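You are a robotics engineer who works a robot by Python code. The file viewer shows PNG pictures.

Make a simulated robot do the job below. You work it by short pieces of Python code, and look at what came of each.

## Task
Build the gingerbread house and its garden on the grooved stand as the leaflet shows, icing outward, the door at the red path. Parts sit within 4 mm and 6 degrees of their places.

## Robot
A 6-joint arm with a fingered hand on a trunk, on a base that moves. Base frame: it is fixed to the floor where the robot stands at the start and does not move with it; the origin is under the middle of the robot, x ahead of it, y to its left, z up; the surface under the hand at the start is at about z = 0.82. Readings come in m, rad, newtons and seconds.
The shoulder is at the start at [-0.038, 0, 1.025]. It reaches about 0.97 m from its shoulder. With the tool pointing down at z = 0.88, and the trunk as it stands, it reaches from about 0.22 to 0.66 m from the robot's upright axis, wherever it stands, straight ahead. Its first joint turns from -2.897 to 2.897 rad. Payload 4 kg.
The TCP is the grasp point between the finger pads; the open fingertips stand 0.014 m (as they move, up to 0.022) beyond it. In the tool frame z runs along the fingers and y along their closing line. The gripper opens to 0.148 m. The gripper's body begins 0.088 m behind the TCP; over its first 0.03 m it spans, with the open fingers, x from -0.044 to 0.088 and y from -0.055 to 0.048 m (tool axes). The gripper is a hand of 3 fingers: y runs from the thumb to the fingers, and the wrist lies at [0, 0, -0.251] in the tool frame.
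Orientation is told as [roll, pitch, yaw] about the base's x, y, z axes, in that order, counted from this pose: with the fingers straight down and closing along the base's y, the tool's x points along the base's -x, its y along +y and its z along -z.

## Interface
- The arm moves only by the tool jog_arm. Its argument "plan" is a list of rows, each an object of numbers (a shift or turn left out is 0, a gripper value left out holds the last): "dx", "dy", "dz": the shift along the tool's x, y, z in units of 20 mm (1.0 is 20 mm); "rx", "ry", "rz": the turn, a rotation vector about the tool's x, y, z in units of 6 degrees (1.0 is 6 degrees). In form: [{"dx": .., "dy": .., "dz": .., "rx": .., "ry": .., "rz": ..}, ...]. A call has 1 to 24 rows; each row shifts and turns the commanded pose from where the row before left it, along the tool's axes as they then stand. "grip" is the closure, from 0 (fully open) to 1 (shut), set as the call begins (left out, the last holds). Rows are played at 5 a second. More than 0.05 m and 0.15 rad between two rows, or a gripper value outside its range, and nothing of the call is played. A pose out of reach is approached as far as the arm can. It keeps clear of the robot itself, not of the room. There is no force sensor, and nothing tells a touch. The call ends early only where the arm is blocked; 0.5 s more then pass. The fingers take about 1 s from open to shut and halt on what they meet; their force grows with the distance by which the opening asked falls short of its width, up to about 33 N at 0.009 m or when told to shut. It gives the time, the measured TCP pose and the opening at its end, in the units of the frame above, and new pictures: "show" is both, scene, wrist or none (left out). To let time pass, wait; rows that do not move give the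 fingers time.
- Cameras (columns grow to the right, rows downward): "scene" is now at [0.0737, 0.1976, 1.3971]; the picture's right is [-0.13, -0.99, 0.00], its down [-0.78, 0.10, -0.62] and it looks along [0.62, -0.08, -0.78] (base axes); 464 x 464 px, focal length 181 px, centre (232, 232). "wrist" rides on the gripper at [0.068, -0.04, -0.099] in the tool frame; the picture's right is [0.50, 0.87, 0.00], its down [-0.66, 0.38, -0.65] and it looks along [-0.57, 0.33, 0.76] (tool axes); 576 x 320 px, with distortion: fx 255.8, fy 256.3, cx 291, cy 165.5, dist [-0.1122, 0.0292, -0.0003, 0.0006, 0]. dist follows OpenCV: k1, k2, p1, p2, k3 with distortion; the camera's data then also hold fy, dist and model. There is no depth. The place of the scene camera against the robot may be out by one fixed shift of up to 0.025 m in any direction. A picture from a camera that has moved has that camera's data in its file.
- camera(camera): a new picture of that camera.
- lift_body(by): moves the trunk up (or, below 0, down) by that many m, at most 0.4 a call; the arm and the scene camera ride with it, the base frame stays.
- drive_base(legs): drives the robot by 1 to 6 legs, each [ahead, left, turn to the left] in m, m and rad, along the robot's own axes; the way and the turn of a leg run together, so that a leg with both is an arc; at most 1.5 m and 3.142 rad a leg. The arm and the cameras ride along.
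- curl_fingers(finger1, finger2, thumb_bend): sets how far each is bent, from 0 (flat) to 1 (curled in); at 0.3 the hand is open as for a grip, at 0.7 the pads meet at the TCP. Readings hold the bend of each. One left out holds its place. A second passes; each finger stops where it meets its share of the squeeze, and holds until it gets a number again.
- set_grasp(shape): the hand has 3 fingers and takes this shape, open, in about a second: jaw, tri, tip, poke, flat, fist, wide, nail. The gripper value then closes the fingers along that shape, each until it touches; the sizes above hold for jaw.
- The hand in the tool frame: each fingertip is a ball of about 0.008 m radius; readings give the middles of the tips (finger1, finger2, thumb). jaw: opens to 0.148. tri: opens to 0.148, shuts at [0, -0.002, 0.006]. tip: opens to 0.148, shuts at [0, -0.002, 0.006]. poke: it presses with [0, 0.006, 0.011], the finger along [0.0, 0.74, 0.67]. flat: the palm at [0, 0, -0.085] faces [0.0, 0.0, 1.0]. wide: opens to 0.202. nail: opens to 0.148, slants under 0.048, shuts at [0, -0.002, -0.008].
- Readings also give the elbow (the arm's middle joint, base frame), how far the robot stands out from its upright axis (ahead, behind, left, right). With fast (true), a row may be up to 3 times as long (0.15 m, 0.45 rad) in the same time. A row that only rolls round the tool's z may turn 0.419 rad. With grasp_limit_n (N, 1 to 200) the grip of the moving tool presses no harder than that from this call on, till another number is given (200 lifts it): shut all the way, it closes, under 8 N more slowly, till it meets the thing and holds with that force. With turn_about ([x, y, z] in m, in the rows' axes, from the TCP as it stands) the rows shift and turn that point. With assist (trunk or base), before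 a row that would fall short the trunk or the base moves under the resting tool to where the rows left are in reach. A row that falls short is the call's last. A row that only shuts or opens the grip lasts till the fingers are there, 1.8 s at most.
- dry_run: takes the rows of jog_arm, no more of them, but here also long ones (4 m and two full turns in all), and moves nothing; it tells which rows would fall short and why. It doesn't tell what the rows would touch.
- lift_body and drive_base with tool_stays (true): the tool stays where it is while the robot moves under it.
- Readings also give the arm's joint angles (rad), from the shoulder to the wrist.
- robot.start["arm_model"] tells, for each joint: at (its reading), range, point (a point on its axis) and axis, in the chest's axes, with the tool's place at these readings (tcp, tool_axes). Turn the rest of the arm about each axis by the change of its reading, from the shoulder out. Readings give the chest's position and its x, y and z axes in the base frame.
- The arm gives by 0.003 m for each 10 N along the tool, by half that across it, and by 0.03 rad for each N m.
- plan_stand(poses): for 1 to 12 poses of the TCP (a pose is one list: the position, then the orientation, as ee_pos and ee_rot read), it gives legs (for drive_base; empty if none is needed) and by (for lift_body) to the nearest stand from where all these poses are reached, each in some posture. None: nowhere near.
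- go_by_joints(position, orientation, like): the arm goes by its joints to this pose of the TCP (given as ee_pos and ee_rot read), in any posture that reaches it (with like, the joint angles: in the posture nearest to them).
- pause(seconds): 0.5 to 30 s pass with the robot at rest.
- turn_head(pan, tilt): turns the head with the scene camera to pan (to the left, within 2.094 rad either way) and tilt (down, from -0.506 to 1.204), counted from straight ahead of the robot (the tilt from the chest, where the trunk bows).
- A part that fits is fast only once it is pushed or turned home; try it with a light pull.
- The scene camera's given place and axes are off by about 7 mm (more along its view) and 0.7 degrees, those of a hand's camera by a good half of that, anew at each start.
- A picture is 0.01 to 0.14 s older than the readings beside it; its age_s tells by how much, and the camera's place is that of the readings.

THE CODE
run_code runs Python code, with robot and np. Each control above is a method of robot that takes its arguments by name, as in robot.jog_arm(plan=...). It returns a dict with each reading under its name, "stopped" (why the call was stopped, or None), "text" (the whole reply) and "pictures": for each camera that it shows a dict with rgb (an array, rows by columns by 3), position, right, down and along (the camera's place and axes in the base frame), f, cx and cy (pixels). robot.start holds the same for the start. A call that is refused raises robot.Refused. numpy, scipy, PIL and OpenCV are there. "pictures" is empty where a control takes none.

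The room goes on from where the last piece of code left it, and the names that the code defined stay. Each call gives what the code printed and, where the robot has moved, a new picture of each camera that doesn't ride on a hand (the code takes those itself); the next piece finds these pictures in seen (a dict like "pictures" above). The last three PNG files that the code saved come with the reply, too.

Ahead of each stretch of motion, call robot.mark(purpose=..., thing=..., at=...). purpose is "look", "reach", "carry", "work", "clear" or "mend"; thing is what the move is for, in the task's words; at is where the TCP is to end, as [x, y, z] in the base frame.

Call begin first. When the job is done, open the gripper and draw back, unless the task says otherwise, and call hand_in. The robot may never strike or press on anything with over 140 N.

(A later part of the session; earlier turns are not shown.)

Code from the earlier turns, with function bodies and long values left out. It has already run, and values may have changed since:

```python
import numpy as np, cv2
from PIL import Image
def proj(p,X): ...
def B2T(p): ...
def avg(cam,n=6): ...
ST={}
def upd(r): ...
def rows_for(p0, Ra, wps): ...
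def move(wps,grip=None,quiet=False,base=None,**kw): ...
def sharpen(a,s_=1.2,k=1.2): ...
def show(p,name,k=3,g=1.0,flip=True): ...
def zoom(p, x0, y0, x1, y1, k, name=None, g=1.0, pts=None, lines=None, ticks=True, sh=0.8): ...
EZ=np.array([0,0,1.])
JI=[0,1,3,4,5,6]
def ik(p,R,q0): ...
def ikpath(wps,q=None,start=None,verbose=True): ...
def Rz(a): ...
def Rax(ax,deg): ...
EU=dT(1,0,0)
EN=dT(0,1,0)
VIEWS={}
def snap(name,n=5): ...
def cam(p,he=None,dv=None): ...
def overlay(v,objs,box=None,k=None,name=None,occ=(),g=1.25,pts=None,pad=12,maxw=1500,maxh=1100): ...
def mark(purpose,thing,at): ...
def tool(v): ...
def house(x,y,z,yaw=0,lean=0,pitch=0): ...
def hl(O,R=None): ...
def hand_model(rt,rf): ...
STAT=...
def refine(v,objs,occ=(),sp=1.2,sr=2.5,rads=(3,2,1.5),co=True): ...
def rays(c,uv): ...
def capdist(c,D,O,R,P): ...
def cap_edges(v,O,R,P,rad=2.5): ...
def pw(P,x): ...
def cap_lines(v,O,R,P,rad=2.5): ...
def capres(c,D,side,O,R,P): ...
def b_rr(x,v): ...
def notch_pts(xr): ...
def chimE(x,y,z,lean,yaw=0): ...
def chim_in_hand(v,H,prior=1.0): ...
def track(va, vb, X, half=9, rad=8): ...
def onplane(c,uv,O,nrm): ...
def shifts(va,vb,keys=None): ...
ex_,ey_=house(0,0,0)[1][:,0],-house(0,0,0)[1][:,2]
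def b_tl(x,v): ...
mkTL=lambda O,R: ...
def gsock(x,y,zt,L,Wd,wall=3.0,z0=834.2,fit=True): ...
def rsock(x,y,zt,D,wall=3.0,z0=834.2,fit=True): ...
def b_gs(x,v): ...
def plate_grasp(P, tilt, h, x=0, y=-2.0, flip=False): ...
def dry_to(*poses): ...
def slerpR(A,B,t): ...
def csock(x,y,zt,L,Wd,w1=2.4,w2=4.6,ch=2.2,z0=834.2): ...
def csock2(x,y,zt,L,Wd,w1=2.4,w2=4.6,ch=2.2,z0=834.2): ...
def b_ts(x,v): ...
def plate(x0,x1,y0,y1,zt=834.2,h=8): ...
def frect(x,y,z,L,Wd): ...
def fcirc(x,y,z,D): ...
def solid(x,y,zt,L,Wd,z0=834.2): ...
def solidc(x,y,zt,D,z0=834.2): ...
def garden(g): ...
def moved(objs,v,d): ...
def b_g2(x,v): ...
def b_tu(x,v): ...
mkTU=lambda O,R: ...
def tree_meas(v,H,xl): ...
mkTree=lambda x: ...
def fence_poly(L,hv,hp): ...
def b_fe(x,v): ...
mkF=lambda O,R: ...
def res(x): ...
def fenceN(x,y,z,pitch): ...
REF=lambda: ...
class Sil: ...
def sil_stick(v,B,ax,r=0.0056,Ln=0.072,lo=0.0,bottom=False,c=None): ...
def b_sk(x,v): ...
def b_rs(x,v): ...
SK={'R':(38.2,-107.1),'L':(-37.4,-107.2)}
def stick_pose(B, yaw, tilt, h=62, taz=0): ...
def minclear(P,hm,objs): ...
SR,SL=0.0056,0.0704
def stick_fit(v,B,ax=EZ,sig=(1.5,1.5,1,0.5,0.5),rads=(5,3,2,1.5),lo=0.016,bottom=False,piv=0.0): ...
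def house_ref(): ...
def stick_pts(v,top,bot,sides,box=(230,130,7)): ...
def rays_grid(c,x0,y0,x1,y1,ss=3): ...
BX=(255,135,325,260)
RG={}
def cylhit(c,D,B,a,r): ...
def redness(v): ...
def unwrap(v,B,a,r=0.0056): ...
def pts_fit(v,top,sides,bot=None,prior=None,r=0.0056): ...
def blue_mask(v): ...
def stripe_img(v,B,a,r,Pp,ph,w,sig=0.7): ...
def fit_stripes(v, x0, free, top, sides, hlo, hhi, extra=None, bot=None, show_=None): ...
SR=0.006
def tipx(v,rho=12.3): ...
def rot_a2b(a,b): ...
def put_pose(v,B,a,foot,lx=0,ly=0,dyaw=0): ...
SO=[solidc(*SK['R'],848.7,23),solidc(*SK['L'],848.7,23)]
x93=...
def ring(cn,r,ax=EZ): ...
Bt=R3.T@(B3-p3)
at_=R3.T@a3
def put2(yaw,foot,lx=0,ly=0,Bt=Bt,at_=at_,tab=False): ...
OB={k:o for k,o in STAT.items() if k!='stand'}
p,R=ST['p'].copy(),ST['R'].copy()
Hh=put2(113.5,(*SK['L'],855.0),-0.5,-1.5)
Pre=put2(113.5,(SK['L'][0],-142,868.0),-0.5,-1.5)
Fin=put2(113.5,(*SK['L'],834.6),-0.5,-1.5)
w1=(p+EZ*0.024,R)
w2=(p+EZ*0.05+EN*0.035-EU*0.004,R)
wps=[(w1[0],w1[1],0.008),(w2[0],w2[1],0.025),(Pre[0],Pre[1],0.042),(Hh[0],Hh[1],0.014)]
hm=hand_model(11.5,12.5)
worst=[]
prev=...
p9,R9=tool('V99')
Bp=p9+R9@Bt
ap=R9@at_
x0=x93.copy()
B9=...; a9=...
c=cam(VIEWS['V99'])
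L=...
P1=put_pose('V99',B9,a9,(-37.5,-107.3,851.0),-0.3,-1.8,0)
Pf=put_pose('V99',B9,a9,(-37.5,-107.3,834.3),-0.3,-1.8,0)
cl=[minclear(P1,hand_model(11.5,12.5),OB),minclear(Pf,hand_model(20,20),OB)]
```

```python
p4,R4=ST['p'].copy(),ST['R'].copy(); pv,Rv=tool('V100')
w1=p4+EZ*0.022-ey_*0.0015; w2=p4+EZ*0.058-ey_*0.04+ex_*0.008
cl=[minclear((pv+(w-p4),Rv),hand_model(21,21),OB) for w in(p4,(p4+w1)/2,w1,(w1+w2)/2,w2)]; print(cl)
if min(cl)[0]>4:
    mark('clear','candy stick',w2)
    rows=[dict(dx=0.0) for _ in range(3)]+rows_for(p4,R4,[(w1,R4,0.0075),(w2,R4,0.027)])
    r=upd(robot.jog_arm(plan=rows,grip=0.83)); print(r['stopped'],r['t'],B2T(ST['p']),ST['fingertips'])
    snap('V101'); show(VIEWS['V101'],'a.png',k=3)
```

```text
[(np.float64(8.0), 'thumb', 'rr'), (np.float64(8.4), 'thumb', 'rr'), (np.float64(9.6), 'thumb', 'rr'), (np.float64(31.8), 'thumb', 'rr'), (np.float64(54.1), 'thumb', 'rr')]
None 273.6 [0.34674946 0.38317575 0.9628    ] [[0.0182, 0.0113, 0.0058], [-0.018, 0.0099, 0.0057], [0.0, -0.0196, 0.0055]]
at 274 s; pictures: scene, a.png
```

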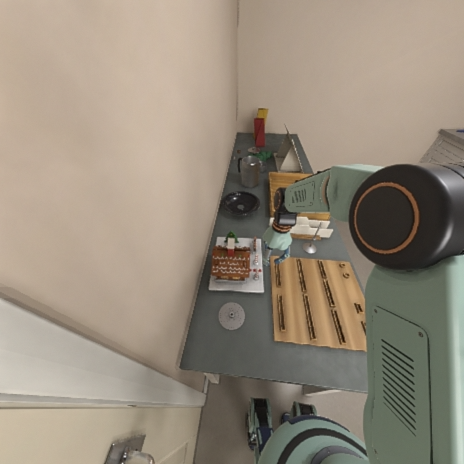

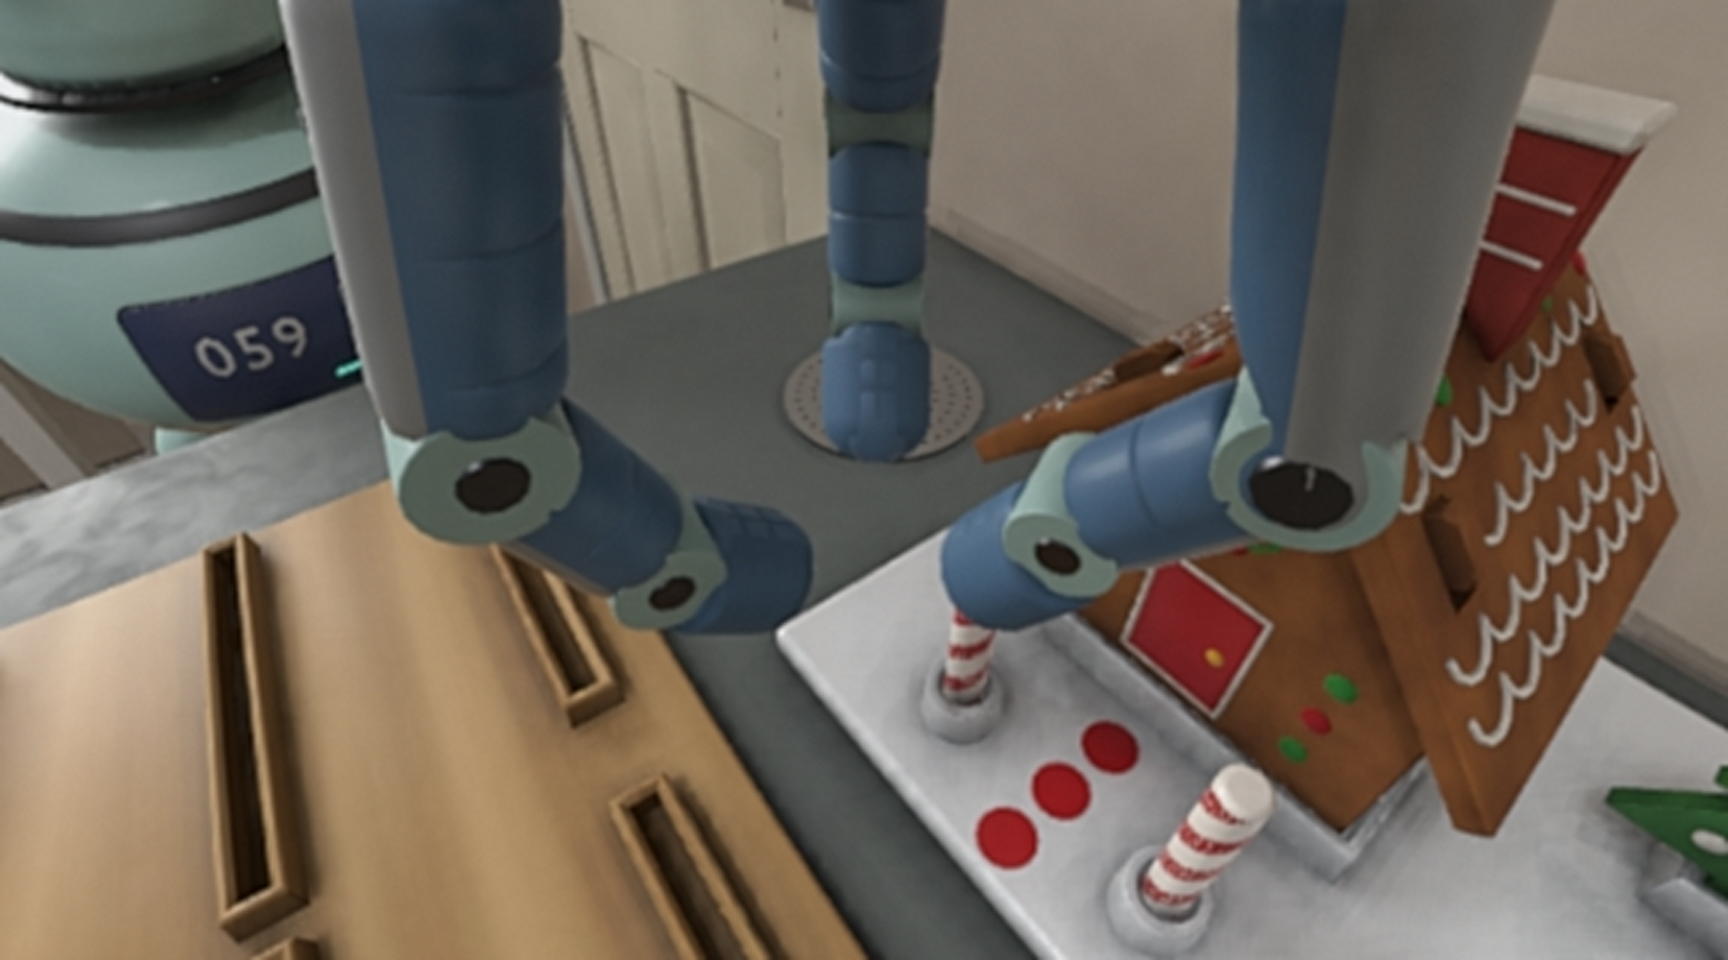

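```python
STAT['stickL']=solidc(*SK['L'],904.6,12); OB={k:o for k,o in STAT.items() if k!='stand'}
print({k:hl(o.O) for k,o in STAT.items()})
p,R=ST['p'].copy(),ST['R'].copy(); c0=cam(VIEWS['V101']); pv,Rv=tool('V101')
def cam_at(P):
    Q=P[1]@Rv.T; c=dict(c0); c.update(position=P[0]+Q@(c0['position']-pv),right=Q@c0['right'],down=Q@c0['down'],along=Q@c0['along']); return c
keys={'stickL':house(*SK['L'],905)[0],'stickR':house(*SK['R'],905)[0],'chim':house(0,25,1020)[0],'eaveL':house(-85,-73,900)[0],'eaveRb':house(85,73,900)[0],'tree':house(150,40,930)[0],'fence':house(140,-90,860)[0]}
hm=hand_model(80,80)
for xy,tl,dyw in(((60,-230,1050),0,0),((60,-230,1050),15,0),((70,-250,1050),20,0),((70,-250,1060),25,-8),((40,-250,1050),25,0)):
    P=(house(*xy)[0],Rz(np.radians(dyw))@Rax(ex_,tl)@R)
    uv=np.array([575,319])-proj(cam_at(P),np.array(list(keys.values())))
    q,e=ik(P[0],P[1],np.array(ST['joint angles']))
    print(xy,tl,dyw,dict(zip(keys,uv.round().astype(int).tolist())),q[JI].round(2),'%.4f'%e)
    print('   ',[minclear((p+(P[0]-p)*t,slerpR(R,P[1],t)),hand_model(*[20+60*min(1,t*1.3)]*2),OB) for t in(0,.2,.4,.6,.8,1)])
```

```text
{'fg': array([-3.000e-01, -5.460e+01,  8.343e+02]), 'bg': array([  1.1,  54.8, 834.3]), 'rw': array([ 5.680e+01, -6.000e-01,  8.343e+02]), 'lw': array([-5.660e+01,  8.000e-01,  8.343e+02]), 'wall': array([134.4, 246.5,   0. ]), 'table': array([ 372.8, -223.6,  790. ]), 'stand': array([ 44.7, -22.3, 820. ]), 'spike': array([ 150.9, -376.1,  820. ]), 'letters': array([ 259.8, -339.3,  820. ]), 'rl': array([-75.5,   1. , 896.1]), 'rr': array([ 7.410e+01, -6.000e-01,  8.962e+02]), 'ch': array([ 2.00e-01, -2.00e-01,  9.57e+02]), 'cap': array([ 2.00e-01, -2.00e-01,  9.57e+02]), 'tl': array([141.4,   9. , 834.3]), 'tu': array([141.7,   8.9, 852.2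]), 'fe': array([ 129.3, -104.9,  833.6]), 'stickR': array([  38.2, -107.1,  869.4]), 'stickL': array([ -37.4, -107.2,  869.4])}
(60, -230, 1050) 0 0 {'stickL': [317, 163], 'stickR': [361, 199], 'chim': [424, 65], 'eaveL': [312, 138], 'eaveRb': [465, 159], 'tree': [518, 182], 'fence': [431, 273]} [-0.02  0.63  1.13  0.08  1.36  2.73] 0.0000
    [(np.float64(52.4), 'f2', 'stickL'), (np.float64(68.1), 'f2', 'rl'), (np.float64(78.0), 'f2', 'rl'), (np.float64(90.3), 'f2', 'rl'), (np.float64(106.1), 'f2', 'rl'), (np.float64(112.3), 'f1', 'spike')]
(60, -230, 1050) 15 0 {'stickL': [291, 191], 'stickR': [332, 231], 'chim': [402, 114], 'eaveL': [288, 167], 'eaveRb': [429, 208], 'tree': [476, 232], 'fence': [394, 315]} [0.08 0.65 1.13 0.34 1.39 2.54] 0.0000
    [(np.float64(52.4), 'f2', 'stickL'), (np.float64(68.4), 'f2', 'rl'), (np.float64(79.4), 'f2', 'rl'), (np.float64(94.4), 'f2', 'rl'), (np.float64(113.8), 'f2', 'rl'), (np.float64(106.3), 'f1', 'spike')]
(70, -250, 1050) 20 0 {'stickL': [289, 191], 'stickR': [327, 230], 'chim': [394, 125], 'eaveL': [285, 171], 'eaveRb': [417, 215], 'tree': [460, 237], 'fence': [383, 312]} [0.14 0.71 1.04 0.42 1.46 2.47] 0.0000
    [(np.float64(52.4), 'f2', 'stickL'), (np.float64(71.6), 'f2', 'rl'), (np.float64(86.0), 'f2', 'rl'), (np.float64(105.0), 'f2', 'rl'), (np.float64(100.7), 'cam', 'spike'), (np.float64(87.3), 'f1', 'spike')]
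(70, -250, 1060) 25 -8 {'stickL': [260, 199], 'stickR': [300, 236], 'chim': [359, 133], 'eaveL': [255, 178], 'eaveRb': [379, 216], 'tree': [419, 235], 'fence': [355, 311]} [0.18 0.66 1.13 0.54 1.4  2.52] 0.0000
    [(np.float64(52.4), 'f2', 'stickL'), (np.float64(71.3), 'f2', 'rl'), (np.float64(85.6), 'f2', 'rl'), (np.float64(105.6), 'f2', 'rl'), (np.float64(101.9), 'cam', 'spike'), (np.float64(99.5), 'f1', 'spike')]
(40, -250, 1050) 25 0 {'stickL': [293, 215], 'stickR': [334, 258], 'chim': [403, 150], 'eaveL': [288, 191], 'eaveRb': [420, 243], 'tree': [467, 269], 'fence': [391, 349]} [0.18 0.63 1.22 0.51 1.42 2.37] 0.0000
    [(np.float64(52.4), 'f2', 'stickL'), (np.float64(73.4), 'f2', 'rl'), (np.float64(90.1), 'f2', 'rl'), (np.float64(110.3), 'f2', 'rl'), (np.float64(101.8), 'cam', 'spike'), (np.float64(97.7), 'cam', 'spike')]
at 274 s; pictures: none, as the robot has not moved
```

```python
P=(house(80,-240,1050)[0],Rz(np.radians(-10))@Rax(ex_,15)@R)
uv=np.array([575,319])-proj(cam_at(P),np.array(list(keys.values()))); print(dict(zip(keys,uv.round().astype(int).tolist())))
ikpath([P])
cl=[minclear((p+(P[0]-p)*t,slerpR(R,P[1],t)),hand_model(*[20+62*min(1,t*1.5)]*2),OB) for t in(0,.2,.4,.6,.8,1)]; print(cl)
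if min(cl)[0]>40:
    mark('clear','gingerbread house',P[0])
    move([(P[0],P[1],0.028)],grip=0.0)
    snap('V102',8); show(VIEWS['V102'],'a.png',k=3); print(ST['fingertips'])
```

```text
{'stickL': [266, 175], 'stickR': [309, 207], 'chim': [361, 95], 'eaveL': [260, 154], 'eaveRb': [392, 178], 'tree': [433, 194], 'fence': [371, 275]}
[0.458 0.296 1.05 ] q [0.1  0.67 1.09 0.37 1.36 2.69] err 0.0000 margin 0.25
[(np.float64(52.4), 'f2', 'stickL'), (np.float64(67.0), 'f2', 'rl'), (np.float64(75.8), 'f2', 'rl'), (np.float64(89.5), 'f2', 'rl'), (np.float64(110.1), 'cam', 'spike'), (np.float64(98.1), 'f1', 'spike')]
rows 6 t 275.3 stopped None T [0.4573 0.2967 1.0502] err mm [-0.3  0.6  0.2] rot [-0.031, -0.35, 1.535] w 0.1478
[[0.0703, 0.0402, 0.0059], [-0.0709, 0.0406, 0.0058], [-0.0001, -0.082, 0.0055]]
at 275 s; pictures: scene, a.png
```

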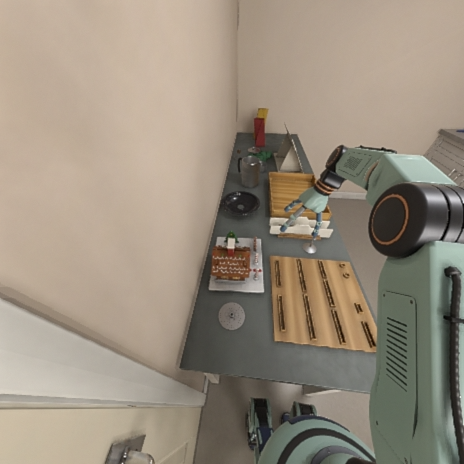

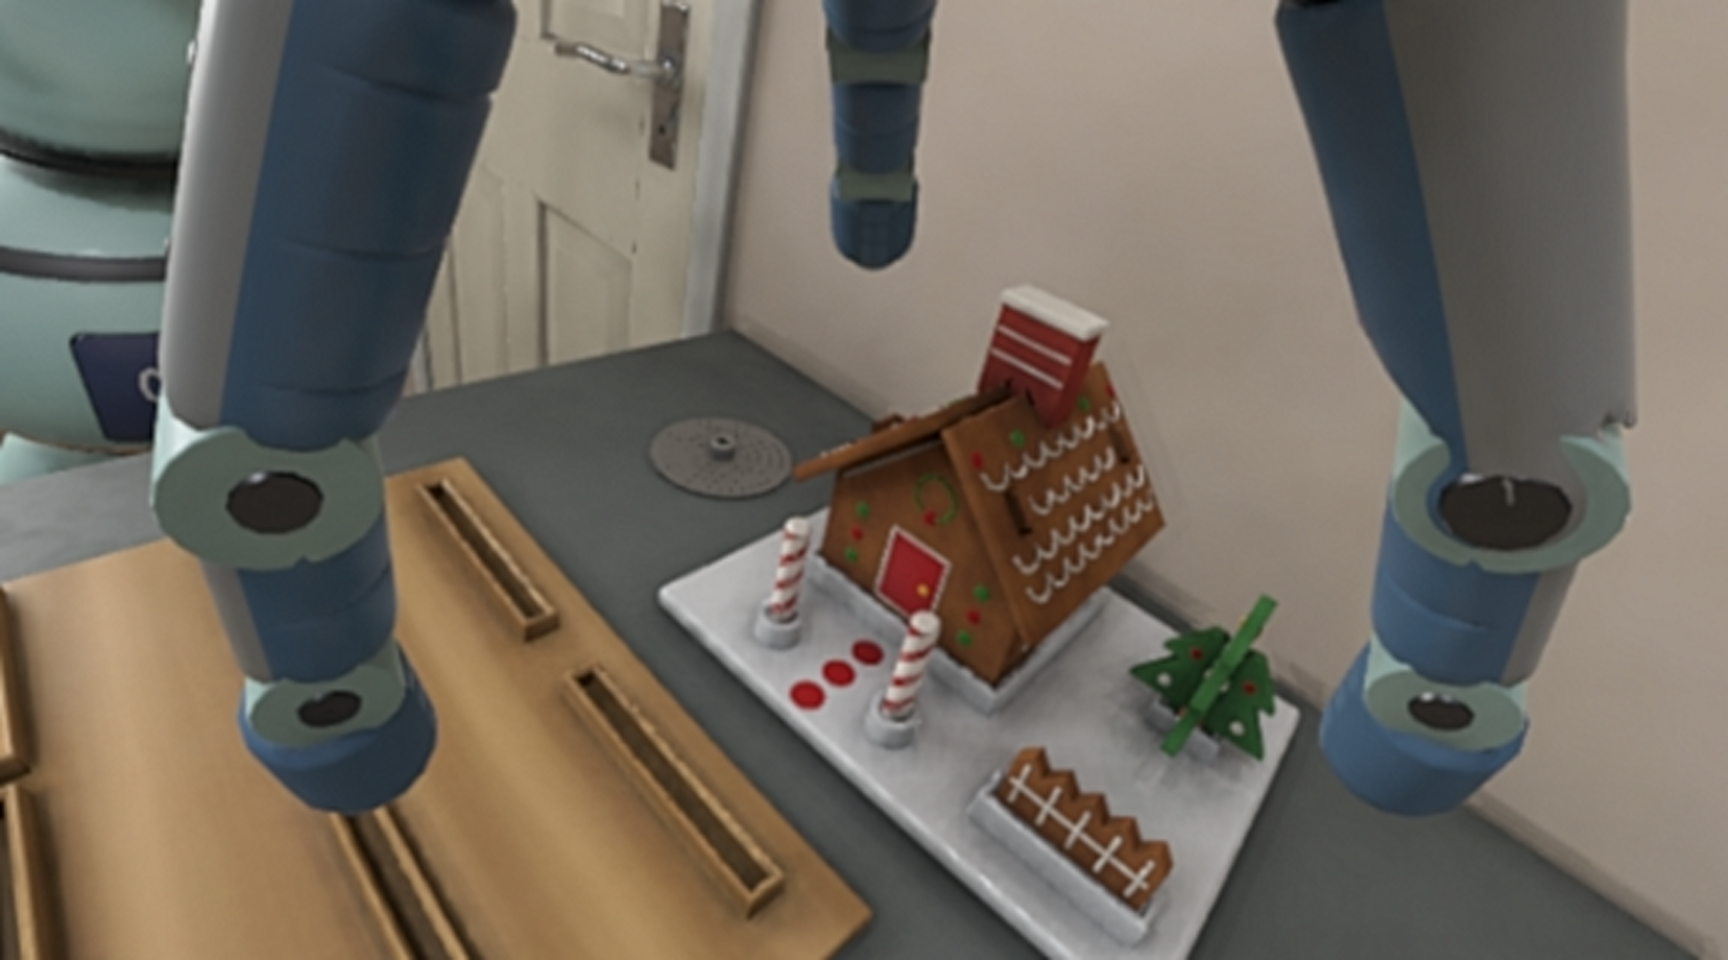

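```python
refine('V102',house_ref(),sp=2.0)
c=cam(VIEWS['V102'])
ob=house_ref()+SO+[STAT['ch'],STAT['cap']]
im=overlay('V102',ob,box=(215,88,440,320),k=6,name='a.png',pts=np.array([house(*SK[k],904.6)[0] for k in 'LR']))
L=[]
for k in 'LR':
    L+=[(ring(house(*SK[k],904.0)[0],0.006),(255,0,255)),(ring(house(*SK[k],848.7)[0],0.0115),(0,255,255))]
Image.fromarray(np.hstack([zoom(c,245,165,325,255,10,None,1.2),zoom(c,245,165,325,255,10,None,1.2,lines=L)])).save('b.png')
s=avg('scene',6); im=np.clip(sharpen(s['rgb'],1.0,0.7),0,255).astype('u1')[160:370,180:400]
Image.fromarray(cv2.resize(im,None,fx=5,fy=5,interpolation=cv2.INTER_CUBIC)).save('c.png')
```

```text
{'V102': 615} rms 0.40
x=0.52(0.47) y=-0.31(0.45) z=-0.82(0.46) rx=-0.77(1.81) ry=-0.84(1.58) rz=0.82(1.50)
a.png box (215, 88, 440, 320) k 6
at 275 s; pictures: a.png, b.png, c.png
```

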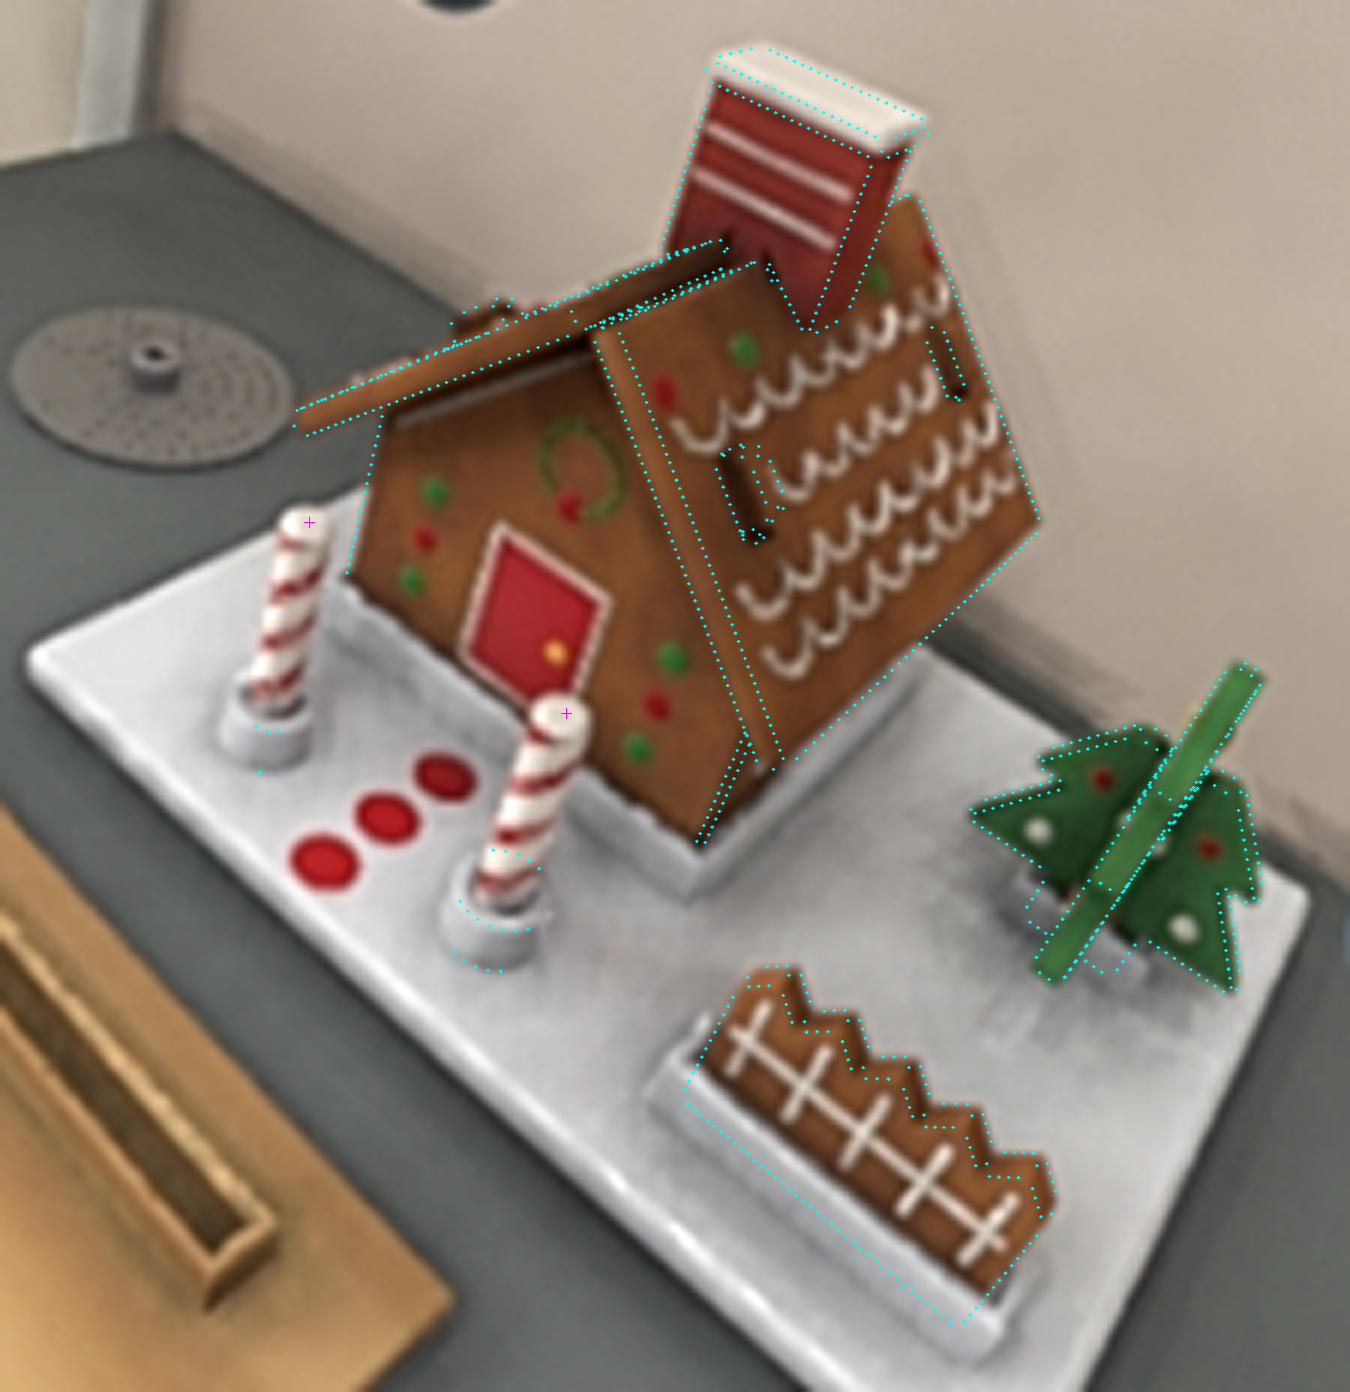

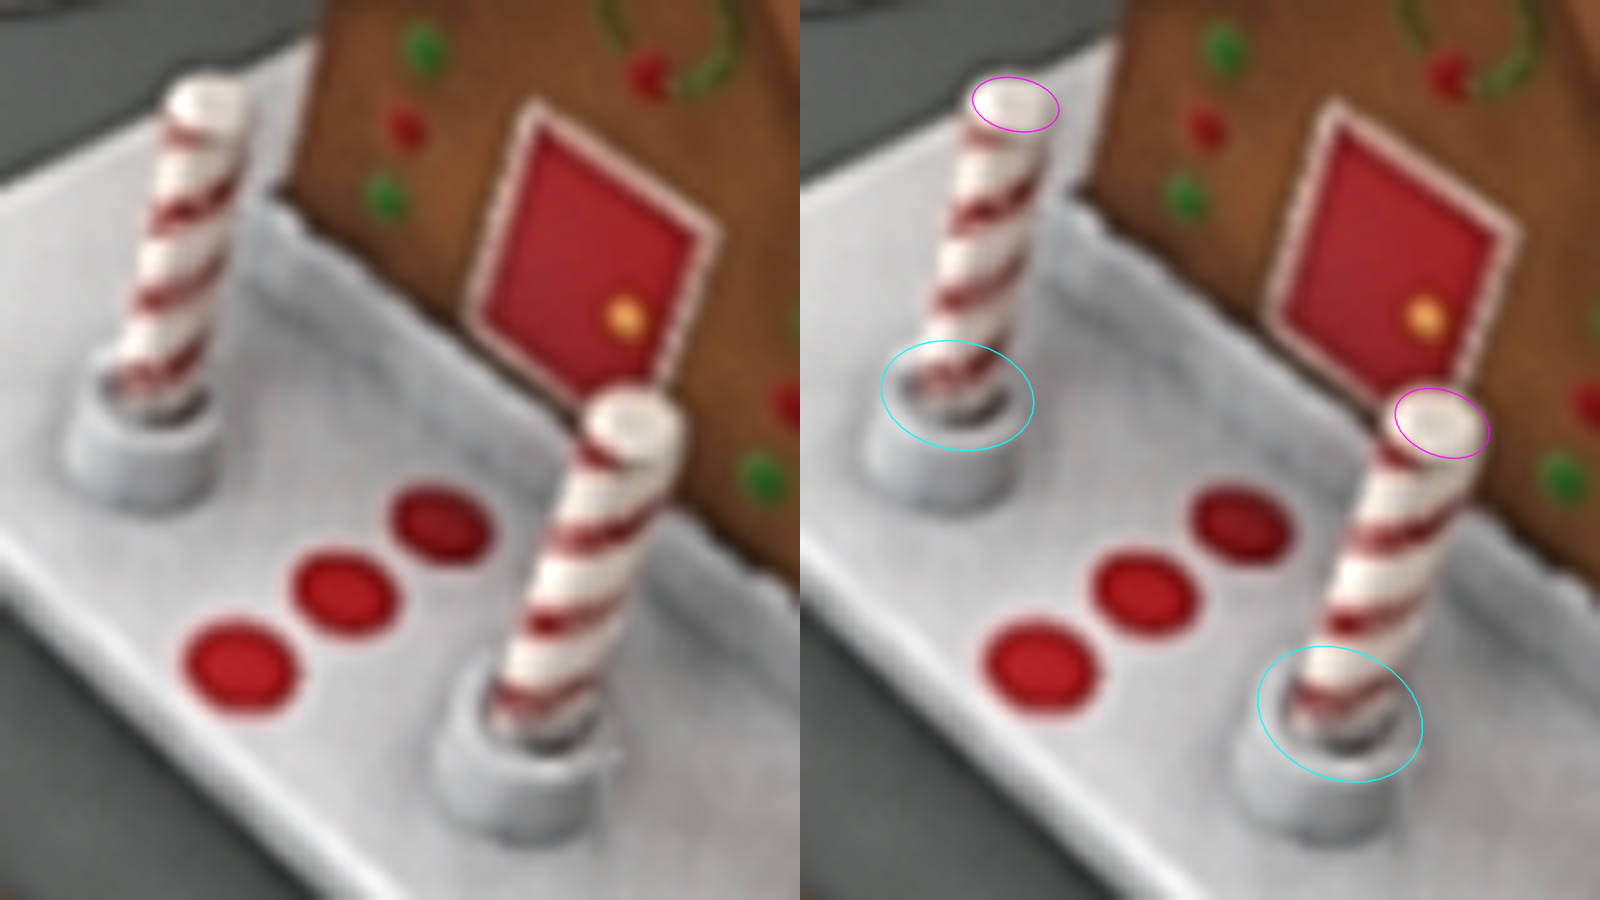

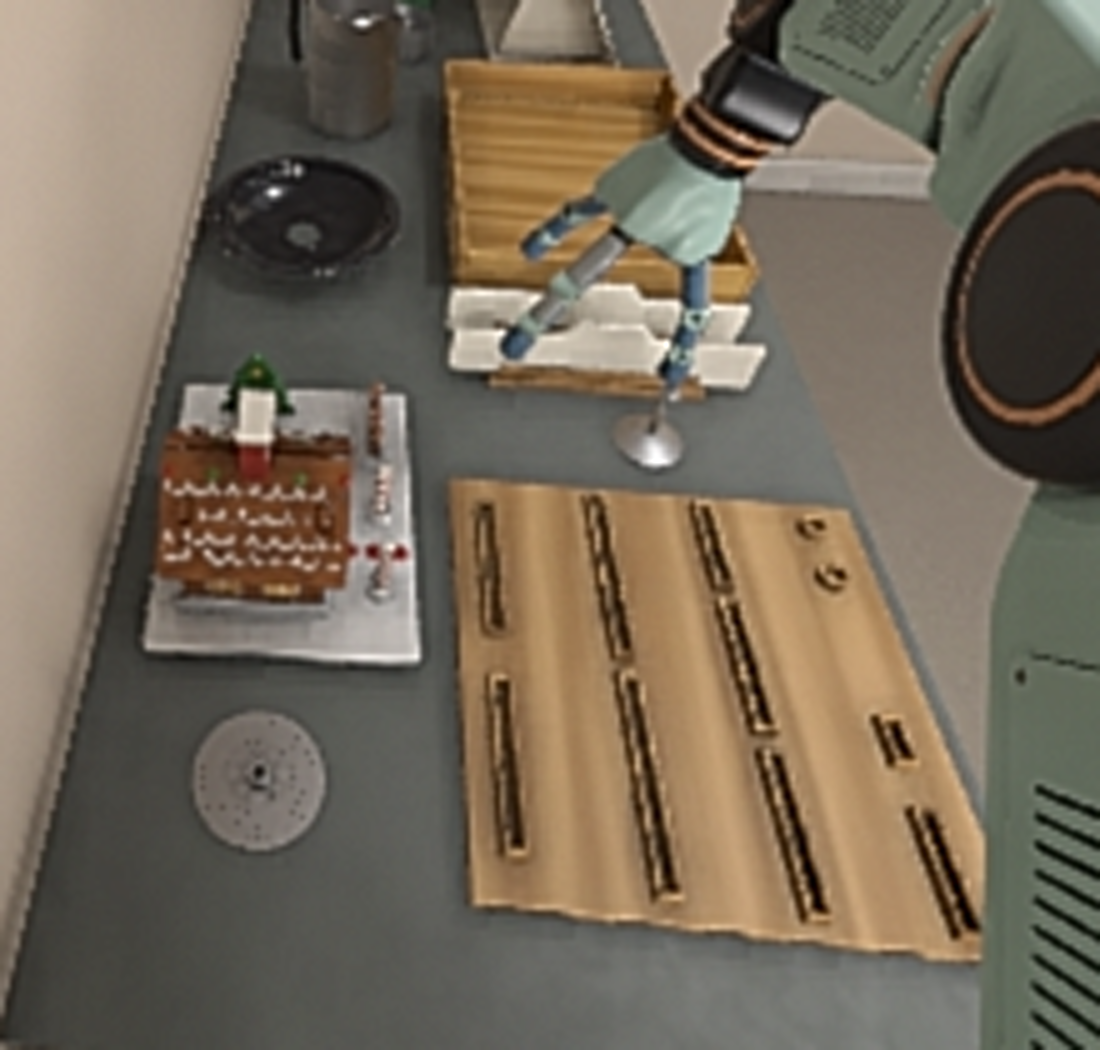

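Request:
hand_in()

```text
Handed in.
```

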